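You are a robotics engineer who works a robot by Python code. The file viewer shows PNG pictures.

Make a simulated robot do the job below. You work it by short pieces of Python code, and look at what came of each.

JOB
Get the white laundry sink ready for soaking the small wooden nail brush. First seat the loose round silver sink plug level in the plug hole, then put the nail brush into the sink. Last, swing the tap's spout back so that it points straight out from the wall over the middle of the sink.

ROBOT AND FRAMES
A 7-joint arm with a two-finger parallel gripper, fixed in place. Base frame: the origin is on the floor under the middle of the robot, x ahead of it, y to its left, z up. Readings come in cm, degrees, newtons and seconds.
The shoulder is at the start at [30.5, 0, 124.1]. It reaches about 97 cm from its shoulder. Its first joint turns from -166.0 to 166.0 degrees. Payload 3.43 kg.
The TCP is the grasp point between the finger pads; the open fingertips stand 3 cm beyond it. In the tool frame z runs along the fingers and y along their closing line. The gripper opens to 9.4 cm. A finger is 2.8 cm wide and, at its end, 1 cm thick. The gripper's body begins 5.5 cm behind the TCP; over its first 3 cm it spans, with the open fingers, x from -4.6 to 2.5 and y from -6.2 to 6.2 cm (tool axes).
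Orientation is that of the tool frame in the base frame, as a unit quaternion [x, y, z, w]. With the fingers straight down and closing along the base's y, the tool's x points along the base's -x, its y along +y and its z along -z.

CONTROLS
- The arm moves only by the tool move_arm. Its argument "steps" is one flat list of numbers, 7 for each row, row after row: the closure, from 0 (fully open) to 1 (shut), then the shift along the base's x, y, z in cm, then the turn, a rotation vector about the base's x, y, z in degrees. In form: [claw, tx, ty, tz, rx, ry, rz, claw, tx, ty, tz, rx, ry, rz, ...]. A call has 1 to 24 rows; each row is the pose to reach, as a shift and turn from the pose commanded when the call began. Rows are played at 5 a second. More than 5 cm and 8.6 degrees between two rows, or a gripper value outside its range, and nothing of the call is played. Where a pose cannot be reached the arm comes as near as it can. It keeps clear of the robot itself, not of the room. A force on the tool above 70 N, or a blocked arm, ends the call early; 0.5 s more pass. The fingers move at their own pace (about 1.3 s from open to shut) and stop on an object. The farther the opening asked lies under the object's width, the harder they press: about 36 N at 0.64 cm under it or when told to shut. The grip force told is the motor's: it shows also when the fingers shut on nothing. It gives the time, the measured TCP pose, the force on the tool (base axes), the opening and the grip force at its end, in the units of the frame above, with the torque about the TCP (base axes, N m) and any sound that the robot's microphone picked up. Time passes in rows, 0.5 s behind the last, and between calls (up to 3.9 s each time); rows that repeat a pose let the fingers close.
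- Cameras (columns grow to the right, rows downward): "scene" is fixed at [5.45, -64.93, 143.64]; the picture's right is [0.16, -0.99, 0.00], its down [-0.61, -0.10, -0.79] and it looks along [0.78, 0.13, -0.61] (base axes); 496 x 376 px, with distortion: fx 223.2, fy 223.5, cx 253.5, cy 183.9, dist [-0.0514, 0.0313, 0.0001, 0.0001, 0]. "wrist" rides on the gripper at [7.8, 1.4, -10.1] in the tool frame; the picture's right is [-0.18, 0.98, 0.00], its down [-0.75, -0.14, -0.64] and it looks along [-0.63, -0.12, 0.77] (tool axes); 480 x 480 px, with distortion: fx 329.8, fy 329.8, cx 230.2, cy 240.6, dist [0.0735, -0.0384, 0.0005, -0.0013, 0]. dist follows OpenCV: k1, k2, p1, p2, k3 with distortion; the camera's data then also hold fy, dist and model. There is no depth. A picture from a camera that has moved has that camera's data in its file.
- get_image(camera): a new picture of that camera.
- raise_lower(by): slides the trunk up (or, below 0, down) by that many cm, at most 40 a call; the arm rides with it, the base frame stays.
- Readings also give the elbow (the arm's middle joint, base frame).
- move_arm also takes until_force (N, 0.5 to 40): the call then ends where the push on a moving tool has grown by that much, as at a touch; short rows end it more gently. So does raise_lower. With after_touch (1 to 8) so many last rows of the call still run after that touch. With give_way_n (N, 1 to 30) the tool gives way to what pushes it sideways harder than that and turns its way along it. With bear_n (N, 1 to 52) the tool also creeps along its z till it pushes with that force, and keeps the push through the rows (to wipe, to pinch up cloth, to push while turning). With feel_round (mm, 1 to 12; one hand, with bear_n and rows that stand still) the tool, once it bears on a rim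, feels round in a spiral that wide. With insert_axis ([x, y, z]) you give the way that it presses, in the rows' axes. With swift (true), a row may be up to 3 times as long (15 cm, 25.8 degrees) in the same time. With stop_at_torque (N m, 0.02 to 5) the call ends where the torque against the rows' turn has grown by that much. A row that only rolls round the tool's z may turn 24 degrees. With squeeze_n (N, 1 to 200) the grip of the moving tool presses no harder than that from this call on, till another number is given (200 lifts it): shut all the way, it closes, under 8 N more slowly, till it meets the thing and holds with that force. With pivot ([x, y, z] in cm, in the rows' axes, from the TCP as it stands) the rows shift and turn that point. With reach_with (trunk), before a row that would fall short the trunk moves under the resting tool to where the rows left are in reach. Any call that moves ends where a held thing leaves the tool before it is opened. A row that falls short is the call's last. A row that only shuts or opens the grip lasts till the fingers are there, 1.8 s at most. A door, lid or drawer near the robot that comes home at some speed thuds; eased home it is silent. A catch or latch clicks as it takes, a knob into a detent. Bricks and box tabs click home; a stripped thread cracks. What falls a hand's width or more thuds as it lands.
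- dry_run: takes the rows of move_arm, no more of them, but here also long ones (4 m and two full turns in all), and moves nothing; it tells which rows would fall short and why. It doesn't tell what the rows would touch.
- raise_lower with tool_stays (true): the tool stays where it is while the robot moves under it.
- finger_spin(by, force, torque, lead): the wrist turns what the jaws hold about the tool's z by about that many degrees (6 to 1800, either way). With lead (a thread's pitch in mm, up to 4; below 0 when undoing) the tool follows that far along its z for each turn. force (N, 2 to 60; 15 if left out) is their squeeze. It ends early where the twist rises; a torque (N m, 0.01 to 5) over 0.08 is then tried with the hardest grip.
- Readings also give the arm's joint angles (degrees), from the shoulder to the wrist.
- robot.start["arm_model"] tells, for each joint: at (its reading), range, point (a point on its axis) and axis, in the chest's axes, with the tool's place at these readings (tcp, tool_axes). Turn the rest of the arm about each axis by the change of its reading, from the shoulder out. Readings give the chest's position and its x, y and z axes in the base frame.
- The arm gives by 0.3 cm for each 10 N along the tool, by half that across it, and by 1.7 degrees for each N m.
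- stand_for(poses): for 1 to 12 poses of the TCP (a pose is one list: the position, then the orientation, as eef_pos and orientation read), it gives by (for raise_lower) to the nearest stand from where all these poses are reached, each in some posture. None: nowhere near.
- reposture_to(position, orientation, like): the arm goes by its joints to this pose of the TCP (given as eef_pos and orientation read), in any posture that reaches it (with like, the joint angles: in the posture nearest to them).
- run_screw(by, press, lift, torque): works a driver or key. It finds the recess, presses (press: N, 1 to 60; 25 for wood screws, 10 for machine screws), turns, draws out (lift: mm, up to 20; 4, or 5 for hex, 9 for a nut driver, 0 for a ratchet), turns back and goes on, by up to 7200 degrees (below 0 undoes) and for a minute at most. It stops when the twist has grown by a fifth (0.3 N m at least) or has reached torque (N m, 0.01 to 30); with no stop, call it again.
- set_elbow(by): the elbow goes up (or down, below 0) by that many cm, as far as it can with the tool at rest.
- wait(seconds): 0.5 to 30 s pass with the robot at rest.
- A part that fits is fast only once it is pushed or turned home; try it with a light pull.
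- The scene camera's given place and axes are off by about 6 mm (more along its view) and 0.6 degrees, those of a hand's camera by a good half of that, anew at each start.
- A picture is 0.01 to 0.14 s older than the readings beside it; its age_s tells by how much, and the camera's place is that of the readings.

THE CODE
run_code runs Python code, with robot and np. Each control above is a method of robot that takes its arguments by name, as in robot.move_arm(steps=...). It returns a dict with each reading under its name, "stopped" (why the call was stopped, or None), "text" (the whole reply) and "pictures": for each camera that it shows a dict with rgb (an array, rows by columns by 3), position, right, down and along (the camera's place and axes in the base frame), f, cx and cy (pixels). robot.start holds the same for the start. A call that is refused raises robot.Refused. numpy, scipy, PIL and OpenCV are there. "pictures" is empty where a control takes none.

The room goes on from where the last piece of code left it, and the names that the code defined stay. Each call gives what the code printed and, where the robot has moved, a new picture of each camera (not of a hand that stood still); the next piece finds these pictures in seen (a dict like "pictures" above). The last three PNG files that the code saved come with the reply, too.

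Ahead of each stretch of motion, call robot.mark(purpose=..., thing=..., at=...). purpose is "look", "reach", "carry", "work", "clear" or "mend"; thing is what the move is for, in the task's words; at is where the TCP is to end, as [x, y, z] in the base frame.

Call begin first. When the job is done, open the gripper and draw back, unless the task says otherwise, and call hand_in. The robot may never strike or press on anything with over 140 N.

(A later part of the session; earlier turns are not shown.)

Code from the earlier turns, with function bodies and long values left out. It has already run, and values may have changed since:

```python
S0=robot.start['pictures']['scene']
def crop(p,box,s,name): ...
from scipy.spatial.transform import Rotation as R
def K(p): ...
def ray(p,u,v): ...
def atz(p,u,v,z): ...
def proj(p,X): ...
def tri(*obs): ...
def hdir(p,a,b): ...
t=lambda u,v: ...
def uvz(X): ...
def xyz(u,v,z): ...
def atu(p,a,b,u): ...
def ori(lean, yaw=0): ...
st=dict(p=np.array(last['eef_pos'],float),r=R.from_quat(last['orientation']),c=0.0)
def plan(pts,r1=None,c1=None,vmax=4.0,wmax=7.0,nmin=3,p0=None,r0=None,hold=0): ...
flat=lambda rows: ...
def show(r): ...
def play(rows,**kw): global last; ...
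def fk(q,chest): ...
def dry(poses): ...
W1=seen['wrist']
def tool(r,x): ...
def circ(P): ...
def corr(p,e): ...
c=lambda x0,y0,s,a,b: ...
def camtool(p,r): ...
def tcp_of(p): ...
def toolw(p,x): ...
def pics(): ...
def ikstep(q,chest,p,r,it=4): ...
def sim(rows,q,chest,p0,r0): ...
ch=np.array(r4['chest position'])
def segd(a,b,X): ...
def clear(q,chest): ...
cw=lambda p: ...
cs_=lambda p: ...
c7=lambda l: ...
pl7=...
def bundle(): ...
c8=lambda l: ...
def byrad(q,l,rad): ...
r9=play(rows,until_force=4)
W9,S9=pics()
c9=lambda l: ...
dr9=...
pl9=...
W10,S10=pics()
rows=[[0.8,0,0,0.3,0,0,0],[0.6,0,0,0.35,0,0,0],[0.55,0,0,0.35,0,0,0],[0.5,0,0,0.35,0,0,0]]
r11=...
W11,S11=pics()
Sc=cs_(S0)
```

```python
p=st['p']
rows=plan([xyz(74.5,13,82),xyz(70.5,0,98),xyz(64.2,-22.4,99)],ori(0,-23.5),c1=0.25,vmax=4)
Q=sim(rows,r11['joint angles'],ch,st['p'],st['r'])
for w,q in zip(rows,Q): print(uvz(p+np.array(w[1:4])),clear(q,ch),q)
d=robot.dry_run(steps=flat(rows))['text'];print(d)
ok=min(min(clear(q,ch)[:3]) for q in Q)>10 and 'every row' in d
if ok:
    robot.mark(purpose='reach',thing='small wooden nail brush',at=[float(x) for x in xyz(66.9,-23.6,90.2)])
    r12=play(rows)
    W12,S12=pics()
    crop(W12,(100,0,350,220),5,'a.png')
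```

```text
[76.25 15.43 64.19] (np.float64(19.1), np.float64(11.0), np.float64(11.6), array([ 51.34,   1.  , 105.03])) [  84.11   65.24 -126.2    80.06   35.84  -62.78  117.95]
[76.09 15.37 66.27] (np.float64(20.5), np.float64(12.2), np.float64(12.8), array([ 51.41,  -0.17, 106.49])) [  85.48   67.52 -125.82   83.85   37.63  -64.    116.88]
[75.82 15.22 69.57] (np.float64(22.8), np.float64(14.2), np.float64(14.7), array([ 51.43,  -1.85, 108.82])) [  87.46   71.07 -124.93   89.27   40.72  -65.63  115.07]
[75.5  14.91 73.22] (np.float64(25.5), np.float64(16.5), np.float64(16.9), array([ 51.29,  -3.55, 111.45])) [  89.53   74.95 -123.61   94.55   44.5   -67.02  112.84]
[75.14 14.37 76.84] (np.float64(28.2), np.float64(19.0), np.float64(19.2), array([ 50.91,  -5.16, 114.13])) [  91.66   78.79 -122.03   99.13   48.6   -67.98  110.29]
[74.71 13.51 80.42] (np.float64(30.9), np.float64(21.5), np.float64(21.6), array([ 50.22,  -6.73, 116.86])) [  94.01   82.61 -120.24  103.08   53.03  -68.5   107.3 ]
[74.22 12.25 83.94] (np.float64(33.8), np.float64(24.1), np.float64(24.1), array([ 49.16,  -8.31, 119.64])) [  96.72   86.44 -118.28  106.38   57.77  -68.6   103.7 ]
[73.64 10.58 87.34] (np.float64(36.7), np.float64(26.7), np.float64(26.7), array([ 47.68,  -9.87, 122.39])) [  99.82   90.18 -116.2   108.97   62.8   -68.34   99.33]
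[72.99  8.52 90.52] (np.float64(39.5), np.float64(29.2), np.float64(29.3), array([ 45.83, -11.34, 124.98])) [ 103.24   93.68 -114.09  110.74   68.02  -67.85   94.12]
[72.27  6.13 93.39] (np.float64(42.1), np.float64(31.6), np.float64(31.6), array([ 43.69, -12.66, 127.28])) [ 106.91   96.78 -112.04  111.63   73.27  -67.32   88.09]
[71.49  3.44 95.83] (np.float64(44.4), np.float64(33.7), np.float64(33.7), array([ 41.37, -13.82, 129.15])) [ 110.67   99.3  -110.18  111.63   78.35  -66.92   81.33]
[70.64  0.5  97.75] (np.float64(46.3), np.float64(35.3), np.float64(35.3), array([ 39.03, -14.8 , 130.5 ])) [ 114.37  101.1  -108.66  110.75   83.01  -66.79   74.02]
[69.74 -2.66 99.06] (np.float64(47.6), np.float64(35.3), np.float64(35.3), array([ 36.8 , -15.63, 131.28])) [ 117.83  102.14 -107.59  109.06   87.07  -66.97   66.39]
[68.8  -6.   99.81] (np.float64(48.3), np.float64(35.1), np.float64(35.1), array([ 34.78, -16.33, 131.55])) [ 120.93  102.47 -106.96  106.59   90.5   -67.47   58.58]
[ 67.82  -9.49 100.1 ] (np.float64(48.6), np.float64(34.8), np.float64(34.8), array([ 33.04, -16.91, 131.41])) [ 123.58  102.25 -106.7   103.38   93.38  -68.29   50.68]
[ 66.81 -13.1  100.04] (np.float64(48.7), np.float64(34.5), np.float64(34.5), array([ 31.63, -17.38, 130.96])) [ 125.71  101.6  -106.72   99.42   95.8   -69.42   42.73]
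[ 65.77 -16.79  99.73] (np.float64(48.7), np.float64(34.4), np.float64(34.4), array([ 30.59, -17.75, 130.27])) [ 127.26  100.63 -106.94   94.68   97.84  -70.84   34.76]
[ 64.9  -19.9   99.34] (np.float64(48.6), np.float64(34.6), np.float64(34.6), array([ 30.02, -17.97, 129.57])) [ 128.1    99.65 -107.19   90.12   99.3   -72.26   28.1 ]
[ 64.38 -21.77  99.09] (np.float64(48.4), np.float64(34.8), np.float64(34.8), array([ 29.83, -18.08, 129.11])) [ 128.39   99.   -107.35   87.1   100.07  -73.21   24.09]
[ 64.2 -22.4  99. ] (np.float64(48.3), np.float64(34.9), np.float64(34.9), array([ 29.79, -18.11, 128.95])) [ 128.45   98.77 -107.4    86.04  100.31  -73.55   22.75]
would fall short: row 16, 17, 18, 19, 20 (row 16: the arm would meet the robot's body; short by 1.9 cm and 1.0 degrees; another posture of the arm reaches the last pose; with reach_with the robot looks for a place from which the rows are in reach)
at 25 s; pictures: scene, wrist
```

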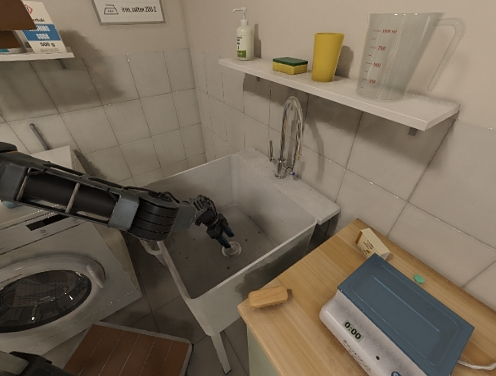

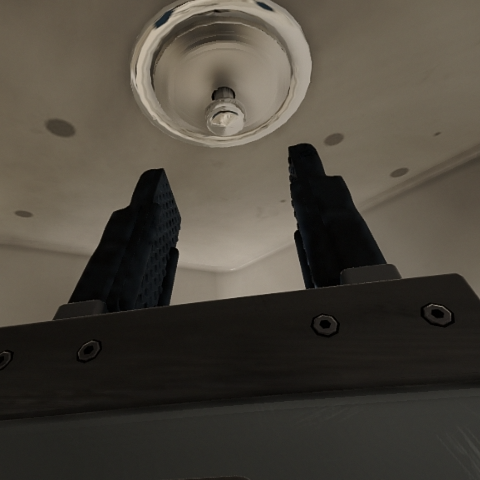

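```python
for lean in (0,-8,-15,10):
  for pre in [(66.9,-23.6,98),(69,-24.5,96)]:
    o=ori(lean,-23.5)
    rows=plan([xyz(75,13,82),xyz(72.5,0,97),xyz(*pre)],o,c1=0.25,vmax=4)
    rows.append([0.25,*(xyz(66.9,-23.6,90.2)-st['p']),*rows[-1][4:]])
    Q=sim(rows,r11['joint angles'],ch,st['p'],st['r'])
    print(lean,pre,len(rows),Q[-2][:4],Q[-1][:4],robot.dry_run(steps=flat(rows))['text'])
print(robot.stand_for(poses=[list(xyz(66.9,-23.6,90.2))+list(ori(0,-23.5).as_quat())])['text'])
```

```text
0 (66.9, -23.6, 98) 21 [ 124.33   96.7  -107.6    78.69] [ 122.72   90.52 -111.54   75.52] every row is in reach
0 (69, -24.5, 96) 21 [ 120.69   94.2  -108.37   72.07] [ 122.71   90.55 -111.6    75.52] every row is in reach
-8 (66.9, -23.6, 98) 21 [ 120.16   95.3  -107.38   70.99] [ 118.52   89.07 -110.78   67.5 ] every row is in reach
-8 (69, -24.5, 96) 21 [ 116.15   92.78 -108.11   63.46] [ 118.51   89.1  -110.83   67.5 ] every row is in reach
-15 (66.9, -23.6, 98) 21 [ 116.09   94.   -107.75   63.43] [ 114.27   87.7  -110.68   59.36] every row is in reach
-15 (69, -24.5, 96) 21 [ 111.54   91.38 -108.48   54.62] [ 114.26   87.73 -110.73   59.36] every row is in reach
10 (66.9, -23.6, 98) 21 [ 128.78   98.7  -109.12   87.13] [ 127.02   92.51 -113.75   84.02] would fall short: row 17, 18, 19, 20 (row 17: the arm would meet the robot's body; short by 2.6 cm and 1.0 degrees; another posture of the arm reaches the last pose; with reach_with the robot looks for a place from which the rows are in reach)
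10 (69, -24.5, 96) 21 [ 125.42   96.12 -109.95   81.21] [ 127.     92.55 -113.8    84.02] every row is in reach
by: -10.0
at 25 s; pictures: scene, wrist
```

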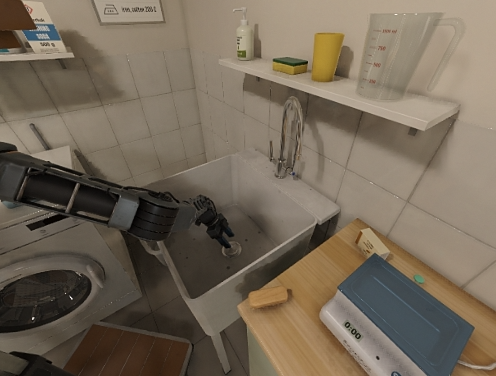

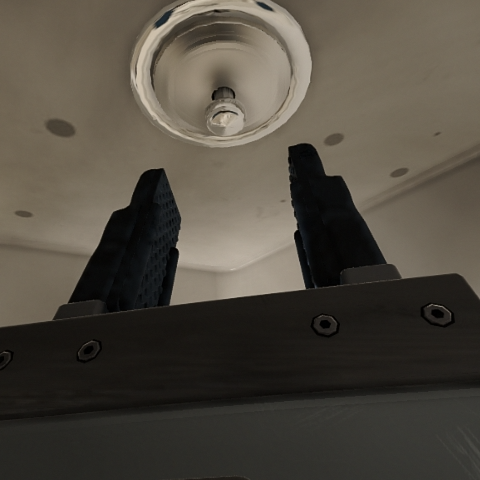

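```python
p=st['p']
rows=plan([xyz(75,13,82),xyz(73,0,98),xyz(67.3,-23.4,98.5)],ori(0,-23.5),c1=0.25,vmax=4)
print(np.array([uvz(p+np.array(w[1:4])) for w in rows]))
d=robot.dry_run(steps=flat(rows))['text'];print(d)
if 'every row' in d:
    robot.mark(purpose='reach',thing='small wooden nail brush',at=[float(x) for x in xyz(66.9,-23.6,90.2)])
    r12=play(rows)
    W12,S12=pics()
    crop(W12,(100,0,350,220),5,'a.png')
```

```text
[[ 76.25  15.43  64.19]
 [ 76.1   15.37  66.29]
 [ 75.87  15.23  69.62]
 [ 75.61  14.92  73.3 ]
 [ 75.35  14.36  76.95]
 [ 75.1   13.47  80.57]
 [ 74.85  12.16  84.14]
 [ 74.59  10.41  87.6 ]
 [ 74.3    8.27  90.82]
 [ 73.96   5.79  93.71]
 [ 73.53   3.01  96.14]
 [ 73.    -0.02  98.01]
 [ 72.34  -3.27  99.23]
 [ 71.57  -6.69  99.88]
 [ 70.72 -10.25 100.06]
 [ 69.79 -13.93  99.88]
 [ 68.81 -17.68  99.43]
 [ 67.98 -20.85  98.93]
 [ 67.47 -22.76  98.61]
 [ 67.3  -23.4   98.5 ]]
every row is in reach
t: 28.9
eef_pos: [31.65, -63.75, 98.71]
orientation: [0.559, 0.829, 0.001, 0.004]
ft_force: [-0.1, 0.2, 0.2]
wrist_torque: [0.05, -0.02, 0.0]
grip_width: 7.14
finger_force: 0.1
joint angles: [123.1, 100.1, -111.5, 78.6, 105.0, -71.0, 19.0]
elbow: [11.55, -35.56, 129.6]
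joints allow a turn about the tool's z of: [160.0, 0.0]
trunk travel left (down, up): [-35.7, 13.3]
chest position: [30.64, -0.16, 124.04]
chest axes: [[1.0, 0.0, -0.0008], [0.0, 1.0, 0.001], [0.0008, -0.001, 1.0]]
uvz [ 67.26 -23.29  98.71] elbow [ 33.16 -17.27 129.6 ]
at 29 s; pictures: scene, wrist, a.png
```

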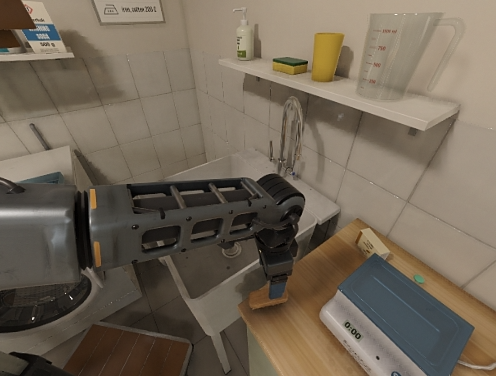

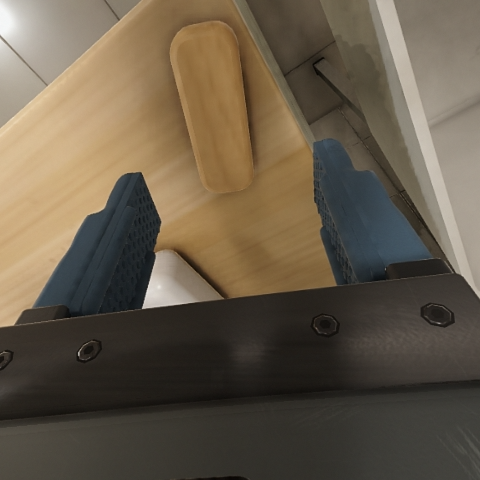

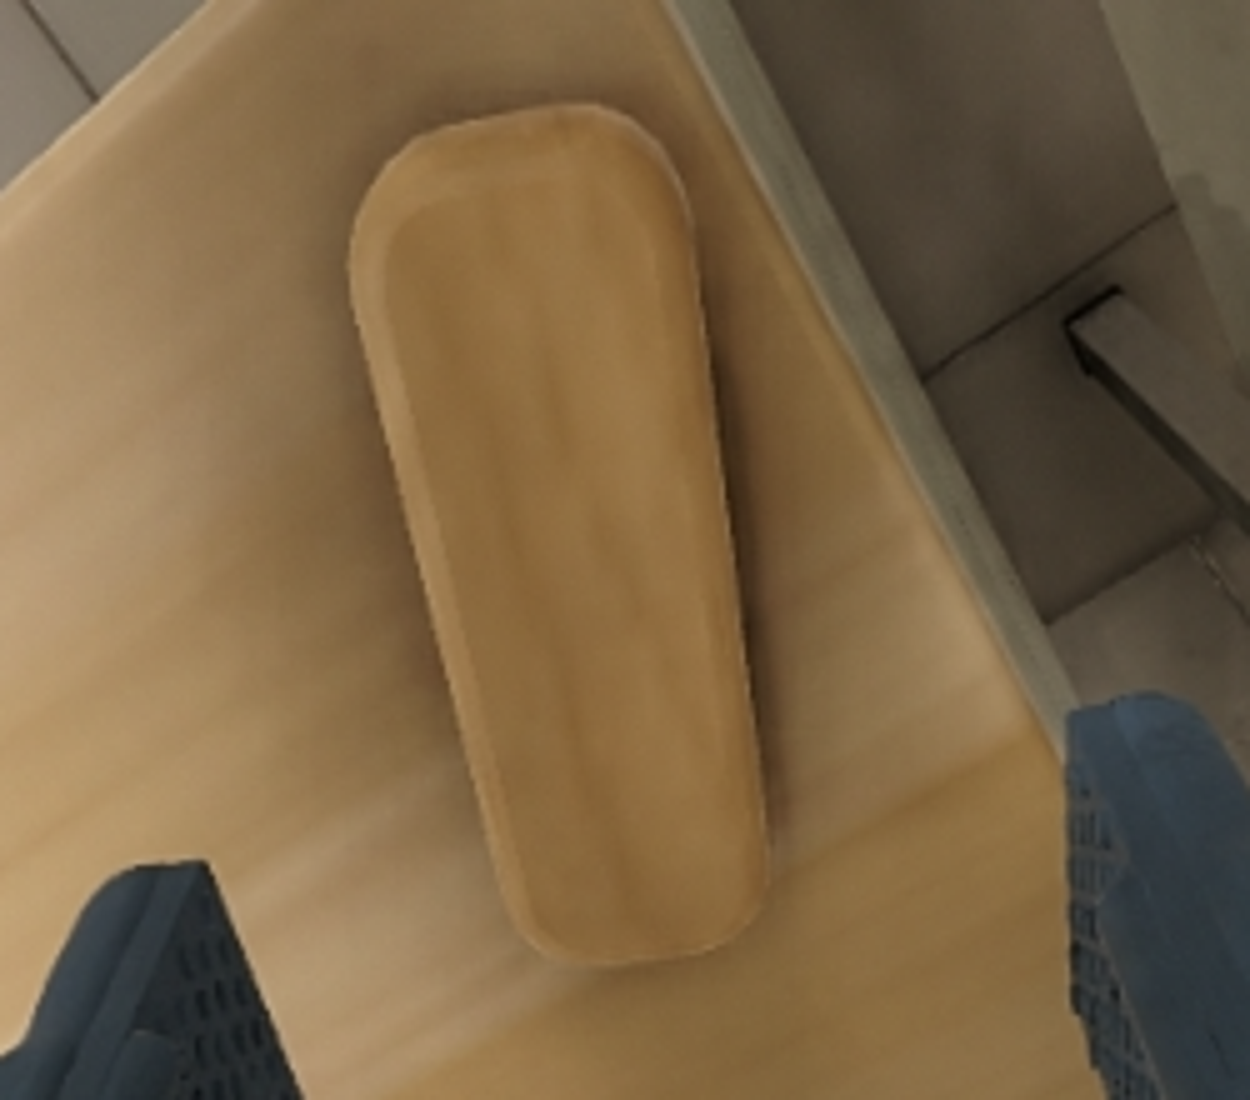

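```python
H=lambda X,yaw=-23.5:R.from_rotvec([0,0,-yaw],degrees=True).apply(uvz(X))
c12=lambda l:[c(100,0,5,a,b) for a,b in l]
bw=c12([(352,290),(420,570),(505,900),(590,964),(690,957),(768,860),(735,550),(695,230),(560,105),(450,125)])
bs=[c(225,250,9,a,b) for a,b in [(310,517),(420,485),(530,460),(562,400),(555,350),(480,328),(370,345),(260,370),(212,420),(222,480)]]
for z in (86,87,88,89,90,91):
    o=[]
    for q,l in ((cw(W12),bw),(Sc,bs)):
        P=np.array([H(atz(q,*p,z)) for p in l])
        o.append(np.array([P[:3,1].mean(),P[5:8,1].mean(),P[8:,0].mean(),P[3:5,0].mean(),np.degrees(np.arctan2(*(P[2]-P[0]+P[5]-P[7])[1::-1]))]))
    print(z,o)
for z in (84,85,86,87,88):
    print(z,'left edge v',[round(uvz(atz(cw(W12),*p,z))[1],2) for p in c12([(662,2),(1060,760)])],[round(uvz(atz(Sc,*c(225,250,9,a,b),z))[1],2) for a,b in [(150,468),(470,238)]],
     'front u',[round(uvz(atz(cw(W12),*p,z))[0],2) for p in c12([(250,2),(2,232)])],[round(uvz(atz(Sc,*c(225,250,9,a,b),z))[0],2) for a,b in [(135,530),(330,790)]])
print(H(tcp_of(W12)[0]),H(r12['eef_pos']),H(st['p']))
```

```text
86 [array([ 2.4 ,  6.57, 66.23, 77.42, -1.46]), array([ 4.08,  8.18, 66.3 , 76.27, -0.29])]
87 [array([ 2.6 ,  6.58, 66.12, 76.81, -1.46]), array([ 3.67,  7.71, 66.23, 76.02, -0.29])]
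88 [array([ 2.79,  6.59, 66.  , 76.2 , -1.46]), array([ 3.27,  7.23, 66.16, 75.77, -0.29])]
89 [array([ 2.99,  6.6 , 65.89, 75.59, -1.46]), array([ 2.87,  6.76, 66.09, 75.52, -0.29])]
90 [array([ 3.19,  6.61, 65.77, 74.99, -1.46]), array([ 2.47,  6.29, 66.01, 75.28, -0.29])]
91 [array([ 3.38,  6.62, 65.66, 74.38, -1.46]), array([ 2.06,  5.81, 65.94, 75.03, -0.29])]
84 left edge v [np.float64(-20.1), np.float64(-20.16)] [np.float64(-19.21), np.float64(-19.24)] front u [np.float64(60.21), np.float64(60.22)] [np.float64(60.67), np.float64(61.2)]
85 left edge v [np.float64(-20.06), np.float64(-20.12)] [np.float64(-19.59), np.float64(-19.62)] front u [np.float64(60.25), np.float64(60.25)] [np.float64(60.48), np.float64(61.0)]
86 left edge v [np.float64(-20.02), np.float64(-20.08)] [np.float64(-19.98), np.float64(-20.01)] front u [np.float64(60.29), np.float64(60.29)] [np.float64(60.29), np.float64(60.8)]
87 left edge v [np.float64(-19.98), np.float64(-20.03)] [np.float64(-20.37), np.float64(-20.4)] front u [np.float64(60.32), np.float64(60.32)] [np.float64(60.1), np.float64(60.61)]
88 left edge v [np.float64(-19.94), np.float64(-19.99)] [np.float64(-20.76), np.float64(-20.78)] front u [np.float64(60.36), np.float64(60.36)] [np.float64(59.91), np.float64(60.41)]
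[71.2   5.41 98.69] [70.96  5.46 98.71] [71.05  5.38 98.5 ]
at 29 s; pictures: none, as the robot has not moved
```

```python
dl=xyz(*R.from_rotvec([0,0,-23.5],degrees=True).apply([-0.28,-0.65,-8.45]))
rows=plan([st['p']+dl],ori(0,-24.7),c1=0.36,vmax=2.2)
d=robot.dry_run(steps=flat(rows))['text'];print(d)
if 'every row' in d:
    r13=play(rows)
    if not r13['stopped'] and np.linalg.norm(r13['ft_force'])<3:
        r14=play([[1,0,0,0,0,0,0]],squeeze_n=20)
    W14,S14=pics()
    crop(S14,(225,250,345,340),8,'b.png')
```

```text
every row is in reach
t: 30.8
eef_pos: [30.84, -63.83, 90.18]
orientation: [0.567, 0.824, 0.001, 0.0]
ft_force: [-0.5, 0.4, -0.4]
wrist_torque: [0.03, 0.0, -0.02]
grip_width: 6.05
finger_force: 0.0
joint angles: [121.4, 93.5, -116.6, 74.9, 101.2, -65.4, 19.2]
elbow: [12.37, -36.35, 125.01]
joints allow a turn about the tool's z of: [160.0, -90.0]
trunk travel left (down, up): [-35.7, 13.3]
chest position: [30.57, -0.2, 124.28]
chest axes: [[1.0, 0.0, -0.0009], [0.0, 1.0, 0.0011], [0.0009, -0.0011, 1.0]]
uvz [ 66.74 -23.91  90.18] elbow [ 34.3  -17.26 125.01]
t: 32.7
eef_pos: [30.83, -63.73, 90.09]
orientation: [0.566, 0.824, 0.001, 0.001]
ft_force: [-0.3, -0.1, -1.5]
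mean force: [-0.04, 0.01, -0.05]
wrist_torque: [-0.04, 0.03, 0.01]
grip_width: 3.54
finger_force: 21.2
joint angles: [121.5, 93.3, -116.4, 74.9, 101.1, -65.4, 19.1]
elbow: [12.48, -36.45, 125.09]
joints allow a turn about the tool's z of: [160.0, -90.0]
trunk travel left (down, up): [-35.7, 13.3]
chest position: [30.57, -0.2, 124.28]
chest axes: [[1.0, 0.0, -0.0009], [0.0, 1.0, 0.0011], [0.0009, -0.0011, 1.0]]
uvz [ 66.66 -23.85  90.09] elbow [ 34.45 -17.25 125.09]
at 33 s; pictures: scene, wrist, b.png
```

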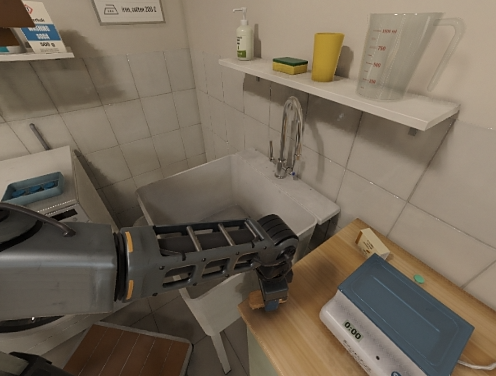

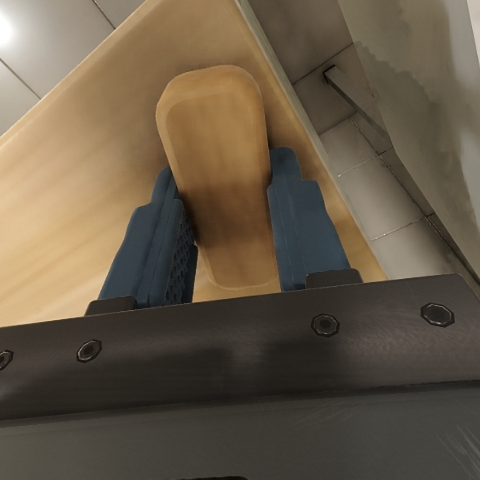

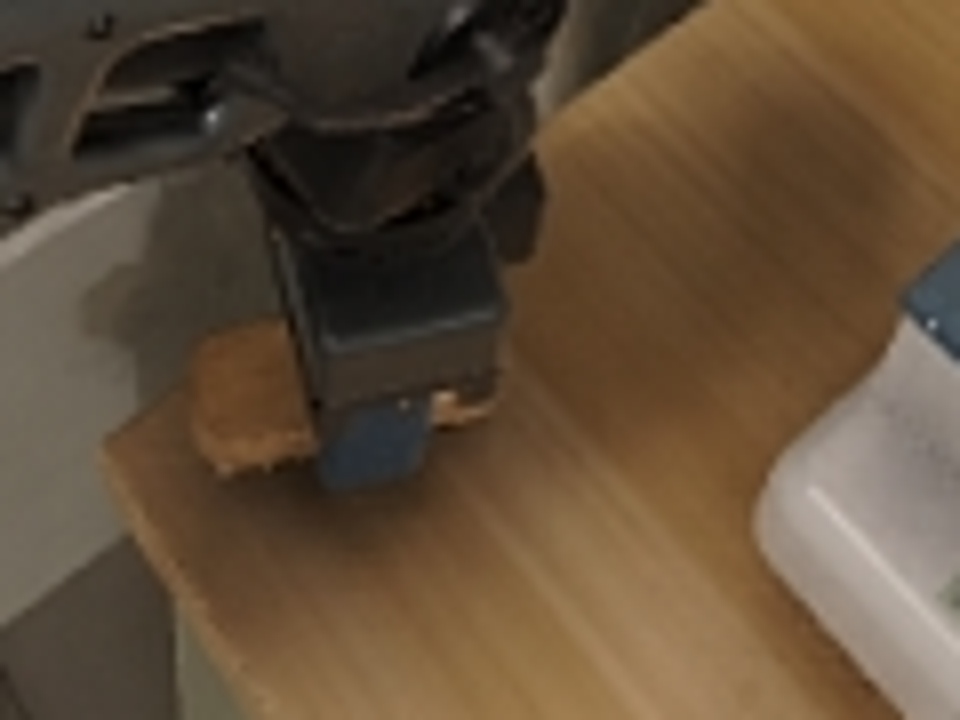

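```python
p=st['p']
for tg,yaw in [((77,2.5),-10),((75,2),-10),((79,2.5),-10),((78,26),0)]:
    rows=plan([p+xyz(0.4,1,4),xyz(71.5,-11,96),xyz(tg[0]-1,tg[1]-1,86),xyz(*tg,72),xyz(*tg,59.3)],ori(0,yaw),vmax=4)
    q=sim(rows,r14['joint angles'],ch,st['p'],st['r'])[-1];print(tg,len(rows),q,clear(q,ch),robot.dry_run(steps=flat(rows))['text'])
    for q3 in (-120,-110):
        for _ in range(25):
            q[2]+=np.clip(q3-q[2],-3,3);q=ikstep(q,ch,xyz(*tg,59.3),ori(0,yaw),it=2)
        print('   ',q3,clear(q,ch))
```

```text
(77, 2.5) 21 [  86.07   62.56 -122.87   45.72   90.43  -48.27   22.24] (np.float64(17.7), np.float64(11.6), np.float64(11.9), array([ 50.09,   0.66, 103.55])) every row is in reach
    -120 (np.float64(17.3), np.float64(11.2), np.float64(11.4), array([ 49.66,   0.58, 103.05]))
    -110 (np.float64(15.8), np.float64(9.7), np.float64(9.4), array([ 48.22,   0.6 , 101.25]))
(75, 2) 21 [  89.9    63.84 -125.4    52.16   87.67  -47.15   26.17] (np.float64(18.6), np.float64(10.8), np.float64(11.2), array([ 48.86,  -1.52, 104.21])) every row is in reach
    -120 (np.float64(17.7), np.float64(9.9), np.float64(10.0), array([ 47.83,  -1.66, 103.04]))
    -110 (np.float64(16.2), np.float64(8.2), np.float64(7.8), array([ 46.06,  -1.47, 100.83]))
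(79, 2.5) 21 [  81.44   60.83 -119.47   36.73   93.92  -49.72   16.18] (np.float64(16.7), np.float64(12.1), np.float64(12.5), array([ 51.31,   3.42, 102.69])) every row is in reach
    -120 (np.float64(16.8), np.float64(12.2), np.float64(12.6), array([ 51.36,   3.43, 102.76]))
    -110 (np.float64(15.6), np.float64(11.1), np.float64(11.0), array([ 50.35,   3.35, 101.49]))
(78, 26) 24 [  65.95   63.21 -123.96   52.79   85.57  -48.03   41.36] (np.float64(18.2), np.float64(14.5), np.float64(15.6), array([ 55.64,  11.5 , 103.91])) every row is in reach
    -120 (np.float64(17.2), np.float64(13.8), np.float64(14.7), array([ 54.98,  11.1 , 103.04]))
    -110 (np.float64(14.8), np.float64(11.8), np.float64(12.3), array([ 53.26,  10.54, 100.78]))
at 33 s; pictures: scene, wrist
```

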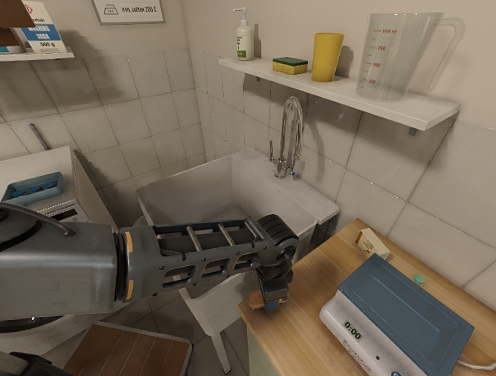

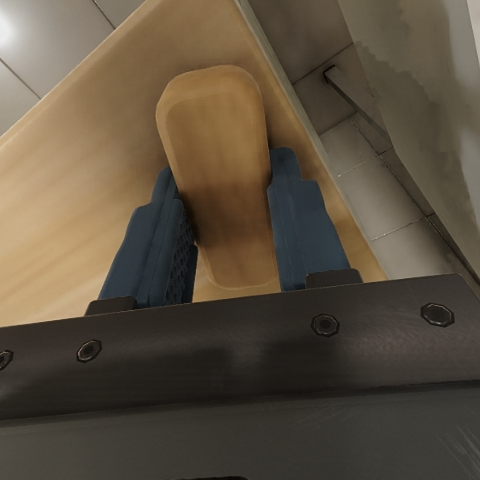

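```python
p=st['p']
rows=plan([p+xyz(0.4,1,4),xyz(71.5,-11,96),xyz(77,2.3,86),xyz(78,3.5,72),xyz(78,3.5,61.5)],ori(0,-10),vmax=4)
print(np.array([uvz(p+np.array(w[1:4])) for w in rows]))
d=robot.dry_run(steps=flat(rows))['text'];print(d)
if 'every row' in d:
    robot.mark(purpose='carry',thing='small wooden nail brush',at=[float(x) for x in xyz(78,3.5,59.3)])
    r15=play(rows);print(clear(r15['joint angles'],np.array(r15['chest position'])))
    if not r15['stopped'] and min(clear(r15['joint angles'],np.array(r15['chest position']))[:3])>9.5 and r15['grip_width']>3:
        r16=play([[1,0,0,-0.3*k,0,0,0] for k in range(1,12)],until_force=3)
    W16,S16=pics()
```

```text
[[ 66.83 -23.77  90.85]
 [ 66.99 -23.4   92.7 ]
 [ 67.44 -22.18  95.01]
 [ 68.33 -19.72  96.4 ]
 [ 69.5  -16.47  96.78]
 [ 70.81 -12.87  96.41]
 [ 72.13  -9.34  95.53]
 [ 73.38  -6.12  94.29]
 [ 74.52  -3.28  92.69]
 [ 75.54  -0.87  90.73]
 [ 76.39   1.03  88.43]
 [ 77.04   2.38  85.78]
 [ 77.49   3.17  82.81]
 [ 77.77   3.52  79.6 ]
 [ 77.92   3.59  76.26]
 [ 77.99   3.52  72.88]
 [ 78.02   3.47  69.56]
 [ 78.02   3.46  66.31]
 [ 78.01   3.48  63.63]
 [ 78.     3.49  62.03]
 [ 78.     3.5   61.5 ]]
every row is in reach
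t: 37.3
eef_pos: [58.02, -52.23, 61.72]
orientation: [0.457, 0.889, 0.002, 0.001]
ft_force: [-0.9, -0.2, -1.2]
wrist_torque: [0.01, -0.01, 0.04]
grip_width: 3.52
finger_force: 20.6
joint angles: [86.7, 65.0, -121.8, 49.9, 89.2, -50.2, 24.9]
elbow: [35.74, -35.39, 105.27]
joints allow a turn about the tool's z of: [140.0, -190.0]
trunk travel left (down, up): [-35.7, 13.3]
chest position: [30.8, -0.13, 124.02]
chest axes: [[1.0, 0.0, -0.0013], [0.0, 1.0, 0.0009], [0.0013, -0.0009, 1.0]]
uvz [77.99  3.41 61.72] elbow [ 50.3   -0.19 105.27]
(np.float64(19.4), np.float64(13.6), np.float64(14.0), array([ 50.55,  -0.08, 105.28]))
t: 39.8
eef_pos: [58.03, -52.14, 59.18]
orientation: [0.457, 0.889, 0.001, 0.002]
ft_force: [-0.3, -0.5, 0.3]
wrist_torque: [-0.01, -0.02, -0.03]
grip_width: 3.52
finger_force: 21.0
joint angles: [84.3, 61.3, -119.8, 42.9, 89.6, -49.3, 20.8]
elbow: [37.21, -34.03, 103.22]
joints allow a turn about the tool's z of: [150.0, -190.0]
trunk travel left (down, up): [-35.6, 13.4]
chest position: [30.81, -0.12, 124.02]
chest axes: [[1.0, 0.0, -0.0013], [0.0, 1.0, 0.0009], [0.0013, -0.0009, 1.0]]
stopped in row 10: the force on the tool changed by as much as was asked; the commanded pose now lies on the row's line, as far along as the tool got
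uvz [77.94  3.48 59.18] elbow [ 50.39   1.81 103.22]
at 40 s; pictures: scene, wrist
```

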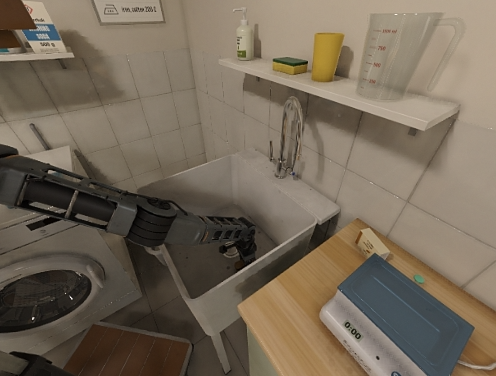

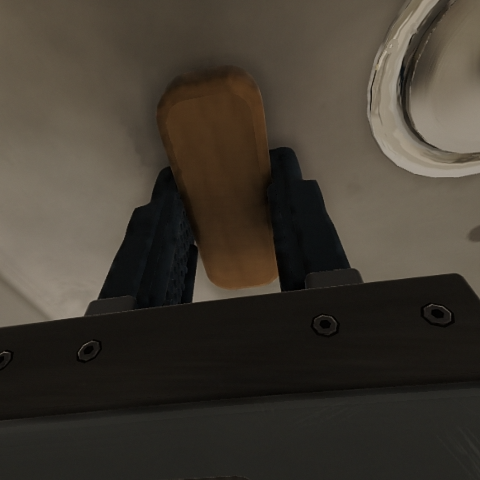

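```python
crop(S0,(262,88,322,188),11,'a.png')
print('base',uvz(tri((Sc,220+424/7-.5,80+664/7-.5),(cw(W1),*t(125,600)))[0]))
print('collar',uvz(tri((Sc,220+430/7-.5,80+556/7-.5),(cw(W1),*t(85,852)))[0]))
for z in (98,100,102,104,106,108,110): 
    X=uvz(atz(Sc,220+546/7-.5,80+555/7-.5,z));d=X[:2]-[104.9,14.55];print(z,X,np.linalg.norm(d),np.degrees(np.arctan2(-d[1],-d[0])))
for z in (114,116,118,120,122):
    X=uvz(atz(Sc,220+507/7-.5,80+128/7-.5,z));d=X[:2]-[104.9,14.55];print('top',z,X,np.linalg.norm(d),np.degrees(np.arctan2(-d[1],-d[0])))
```

```text
base [104.46  14.37  86.47]
collar [104.3   14.42  94.48]
98 [105.32   6.56  98.  ] 8.001881632954749 93.02662665098897
100 [102.84   4.4  100.  ] 10.361335327705667 78.522001753811
102 [100.35   2.23 102.  ] 13.129688358385263 69.7419601218149
104 [ 97.87   0.07 104.  ] 16.0973429333318 64.10352943573591
106 [ 95.39  -2.09 106.  ] 19.171970924974563 60.24543419970412
108 [ 92.9   -4.26 108.  ] 22.309387604608638 57.4626341328581
110 [ 90.42  -6.42 110.  ] 25.486415360875586 55.369650454118755
top 114 [117.61  24.67 114.  ] 16.247257730378376 -141.45636986999628
top 116 [112.9   20.06 116.  ] 9.716843152783929 -145.43187595929658
top 118 [108.2   15.45 118.  ] 3.416551869817005 -164.68218397402785
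top 120 [103.49  10.84 120.  ] 3.9674602994079686 69.16720377816195
top 122 [ 98.78   6.23 122.  ] 10.325734090150144 53.67107525033588
at 40 s; pictures: a.png
```

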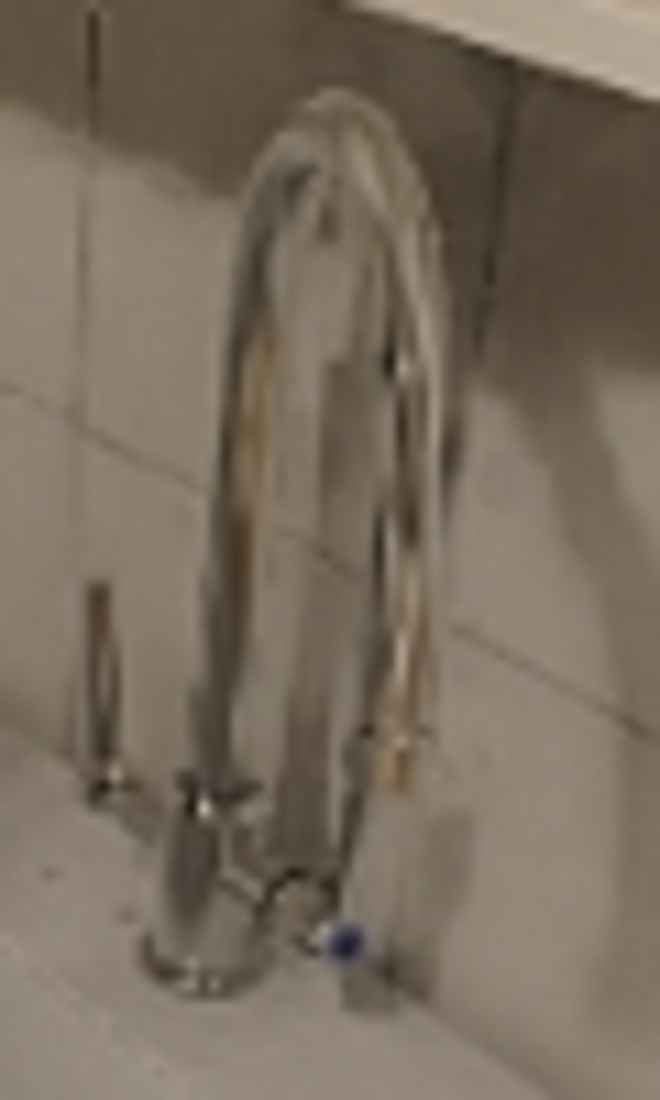

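```python
robot.mark(purpose='clear',thing='small wooden nail brush',at=[float(x) for x in st['p']])
r17=play([[0.36,0,0,0,0,0,0]])
W17,S17=pics()
def lagrot(rows,pw):
    rv=np.array(rows[-1][4:]);o=[]
    for w in rows:
        s=np.linalg.norm(w[4:])/np.linalg.norm(rv); s=max(0,(s-pw)/(1-pw)); s=s*s/0.36 if s<0.2 else (s-0.1)/0.9
        o.append([st['c']+(rows[-1][0]-st['c'])*s,*w[1:4],*(rv*s)])
    return o
p=st['p']
rows=lagrot(plan([xyz(78,3.5,70),xyz(79.5,2.5,86),xyz(86,-9.5,109)],ori(70,42),c1=0.25,vmax=2.9),0.16)
Q=sim(rows,r17['joint angles'],ch,st['p'],st['r'])
for w,q in zip(rows,Q): print(uvz(p+np.array(w[1:4])),round(np.linalg.norm(w[4:]),1),clear(q,ch),uvz(fk(q,ch)[0][5]),q)
print(robot.dry_run(steps=flat(rows))['text'])
```

```text
t: 40.6
eef_pos: [58.04, -52.14, 59.25]
orientation: [0.457, 0.889, 0.001, 0.001]
ft_force: [-0.1, 0.3, -0.6]
mean force: [0.21, 0.12, 0.28]
wrist_torque: [0.0, -0.04, 0.02]
grip_width: 6.0
finger_force: 0.1
joint angles: [84.0, 61.2, -119.6, 42.4, 89.8, -49.4, 20.5]
elbow: [37.7, -33.57, 102.9]
joints allow a turn about the tool's z of: [150.0, -190.0]
trunk travel left (down, up): [-35.6, 13.4]
chest position: [30.81, -0.12, 124.02]
chest axes: [[1.0, 0.0, -0.0013], [0.0, 1.0, 0.0009], [0.0013, -0.0009, 1.0]]
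uvz [77.94  3.49 59.25] elbow [ 50.42   2.48 102.9 ]
[77.93  3.48 59.83] 0.0 (np.float64(17.6), np.float64(12.0), np.float64(12.3), array([ 50.44,   1.25, 103.46])) [77.86  3.42 80.33] [  85.11   62.19 -120.44   45.16   89.01  -49.56   22.49]
[77.92  3.48 61.41] 0.0 (np.float64(18.9), np.float64(13.0), np.float64(13.4), array([ 50.34,  -0.14, 104.75])) [77.85  3.42 81.91] [  86.86   64.38 -121.35   49.76   88.11  -50.25   25.26]
[77.92  3.48 63.92] 0.0 (np.float64(20.9), np.float64(14.7), np.float64(14.1), array([ 50.19,  -1.94, 106.73])) [77.85  3.42 84.42] [  89.06   67.61 -122.18   55.92   87.2   -51.43   28.76]
[77.93  3.49 66.71] 0.0 (np.float64(23.0), np.float64(15.5), np.float64(14.8), array([ 50.03,  -3.56, 108.85])) [77.86  3.42 87.21] [  90.96   70.93 -122.48   61.63   86.76  -52.84   31.73]
[77.99  3.5  69.52] 0.4 (np.float64(25.1), np.float64(16.3), np.float64(15.8), array([ 49.8 ,  -4.95, 110.92])) [77.81  3.4  90.02] [  92.66   74.06 -122.33   66.68   86.6   -54.02   33.97]
[78.09  3.51 72.34] 2.4 (np.float64(27.2), np.float64(17.1), np.float64(16.9), array([ 49.2 ,  -6.48, 112.97])) [77.33  3.24 92.82] [  94.85   77.08 -121.93   72.08   85.9   -53.82   35.43]
[78.25  3.5  75.17] 6.3 (np.float64(29.3), np.float64(18.1), np.float64(18.0), array([ 48.17,  -8.14, 114.93])) [76.38  2.86 95.57] [  97.56   79.9  -121.25   77.69   84.55  -52.2    35.96]
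[78.48  3.43 77.98] 11.8 (np.float64(31.2), np.float64(19.1), np.float64(19.1), array([ 46.7 ,  -9.84, 116.67])) [75.05  2.2  98.15] [ 100.78   82.34 -120.25   83.15   82.69  -49.29   35.34]
[78.76  3.26 80.76] 17.6 (np.float64(32.9), np.float64(20.1), np.float64(20.1), array([ 45.09, -11.36, 118.12])) [ 73.76   1.33 100.55] [ 103.98   84.32 -118.89   87.67   81.22  -46.23   33.61]
[79.11  2.95 83.5 ] 23.5 (np.float64(34.4), np.float64(21.1), np.float64(21.1), array([ 43.42, -12.67, 119.27])) [ 72.61   0.24 102.75] [ 107.06   85.83 -117.22   91.14   80.59  -43.21   30.67]
[79.53  2.46 86.18] 29.3 (np.float64(35.7), np.float64(22.0), np.float64(22.0), array([ 41.72, -13.79, 120.12])) [ 71.62  -1.09 104.76] [ 110.03   86.88 -115.3    93.59   81.11  -40.25   26.3 ]
[80.02  1.77 88.79] 35.2 (np.float64(36.7), np.float64(22.8), np.float64(22.8), array([ 40.03, -14.75, 120.64])) [ 70.81  -2.67 106.55] [ 112.86   87.44 -113.14   95.02   83.1   -37.43   20.21]
[80.57  0.89 91.32] 41.0 (np.float64(37.5), np.float64(23.6), np.float64(23.6), array([ 38.4 , -15.54, 120.77])) [ 70.19  -4.5  108.16] [ 115.52   87.41 -110.62   95.48   86.77  -35.08   12.18]
[81.18 -0.16 93.8 ] 46.9 (np.float64(37.7), np.float64(24.3), np.float64(24.3), array([ 36.85, -16.15, 120.37])) [ 69.76  -6.52 109.59] [ 117.99   86.55 -107.5    95.01   92.01  -33.74    2.21]
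[81.84 -1.35 96.23] 52.8 (np.float64(37.4), np.float64(25.1), np.float64(25.1), array([ 35.48, -16.56, 119.3 ])) [ 69.52  -8.72 110.86] [ 120.15   84.65 -103.49   93.64   98.1   -34.01   -9.1 ]
[82.54 -2.67 98.61] 58.6 (np.float64(36.5), np.float64(26.0), np.float64(26.0), array([ 34.44, -16.68, 117.69])) [ 69.48 -11.05 112.  ] [121.73  81.88 -98.62  91.39 104.11 -35.98 -20.7 ]
[ 83.28  -4.08 100.96] 64.5 (np.float64(35.2), np.float64(27.0), np.float64(27.0), array([ 33.93, -16.51, 115.9 ])) [ 69.63 -13.49 113.02] [122.45  78.77 -93.22  88.27 109.63 -39.25 -31.77]
[ 84.04  -5.57 103.27] 70.3 (np.float64(33.7), np.float64(28.2), np.float64(28.1), array([ 34.04, -16.09, 114.29])) [ 69.98 -16.01 113.94] [122.18  75.88 -87.6   84.28 114.67 -43.35 -42.04]
[ 84.81  -7.12 105.57] 76.2 (np.float64(32.3), np.float64(28.2), np.float64(27.9), array([ 34.75, -15.53, 113.11])) [ 70.52 -18.56 114.8 ] [120.93  73.6  -82.    79.4  119.39 -48.   -51.5 ]
[ 85.47  -8.44 107.48] 81.0 (np.float64(31.2), np.float64(28.2), np.float64(27.8), array([ 35.75, -14.98, 112.54])) [ 71.11 -20.69 115.48] [119.21  72.32 -77.43  74.62 123.14 -52.22 -58.85]
[ 85.87  -9.23 108.62] 84.0 (np.float64(30.7), np.float64(28.2), np.float64(27.7), array([ 36.52, -14.64, 112.4 ])) [ 71.53 -21.97 115.87] [117.91  71.86 -74.77  71.4  125.34 -54.9  -63.06]
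[ 86.   -9.5 109. ] 84.9 (np.float64(30.5), np.float64(28.2), np.float64(27.7), array([ 36.8 , -14.52, 112.39])) [ 71.68 -22.39 116.  ] [117.44  71.76 -73.9   70.26 126.07 -55.81 -64.43]
every row is in reach
at 41 s; pictures: scene, wrist
```

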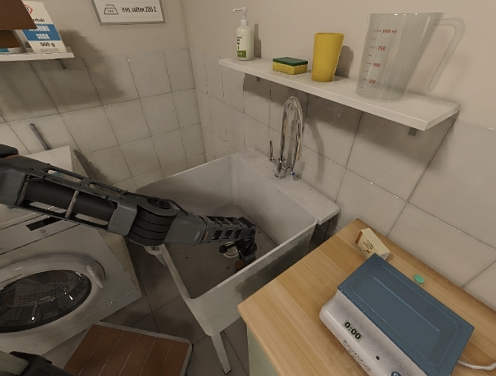

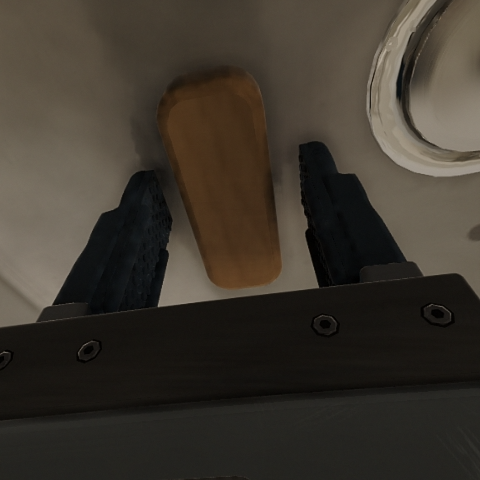

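```python
for w in rows: w[0]=0.36
robot.mark(purpose='reach',thing="the tap's spout",at=[float(x) for x in xyz(94.5,-3,109.5)])
r18=play(rows)
W18,S18=pics()
crop(W18,(80,0,380,320),4,'a.png')
crop(S18,(200,80,340,290),6,'b.png')
```

```text
t: 45.5
eef_pos: [54.58, -67.02, 108.91]
orientation: [0.018, 0.819, -0.013, 0.573]
ft_force: [0.6, 0.3, -0.3]
wrist_torque: [0.04, 0.03, -0.02]
grip_width: 6.0
finger_force: 0.0
joint angles: [117.3, 70.9, -72.4, 70.3, 124.3, -56.6, -63.8]
elbow: [16.12, -35.58, 111.85]
joints allow a turn about the tool's z of: [250.0, -110.0]
trunk travel left (down, up): [-35.6, 13.4]
chest position: [30.77, -0.14, 124.04]
chest axes: [[1.0, 0.0, -0.001], [0.0, 1.0, 0.0011], [0.001, -0.0011, 1.0]]
uvz [ 85.9   -9.55 108.91] elbow [ 36.44 -14.08 111.85]
at 45 s; pictures: scene, wrist, a.png, b.png
```

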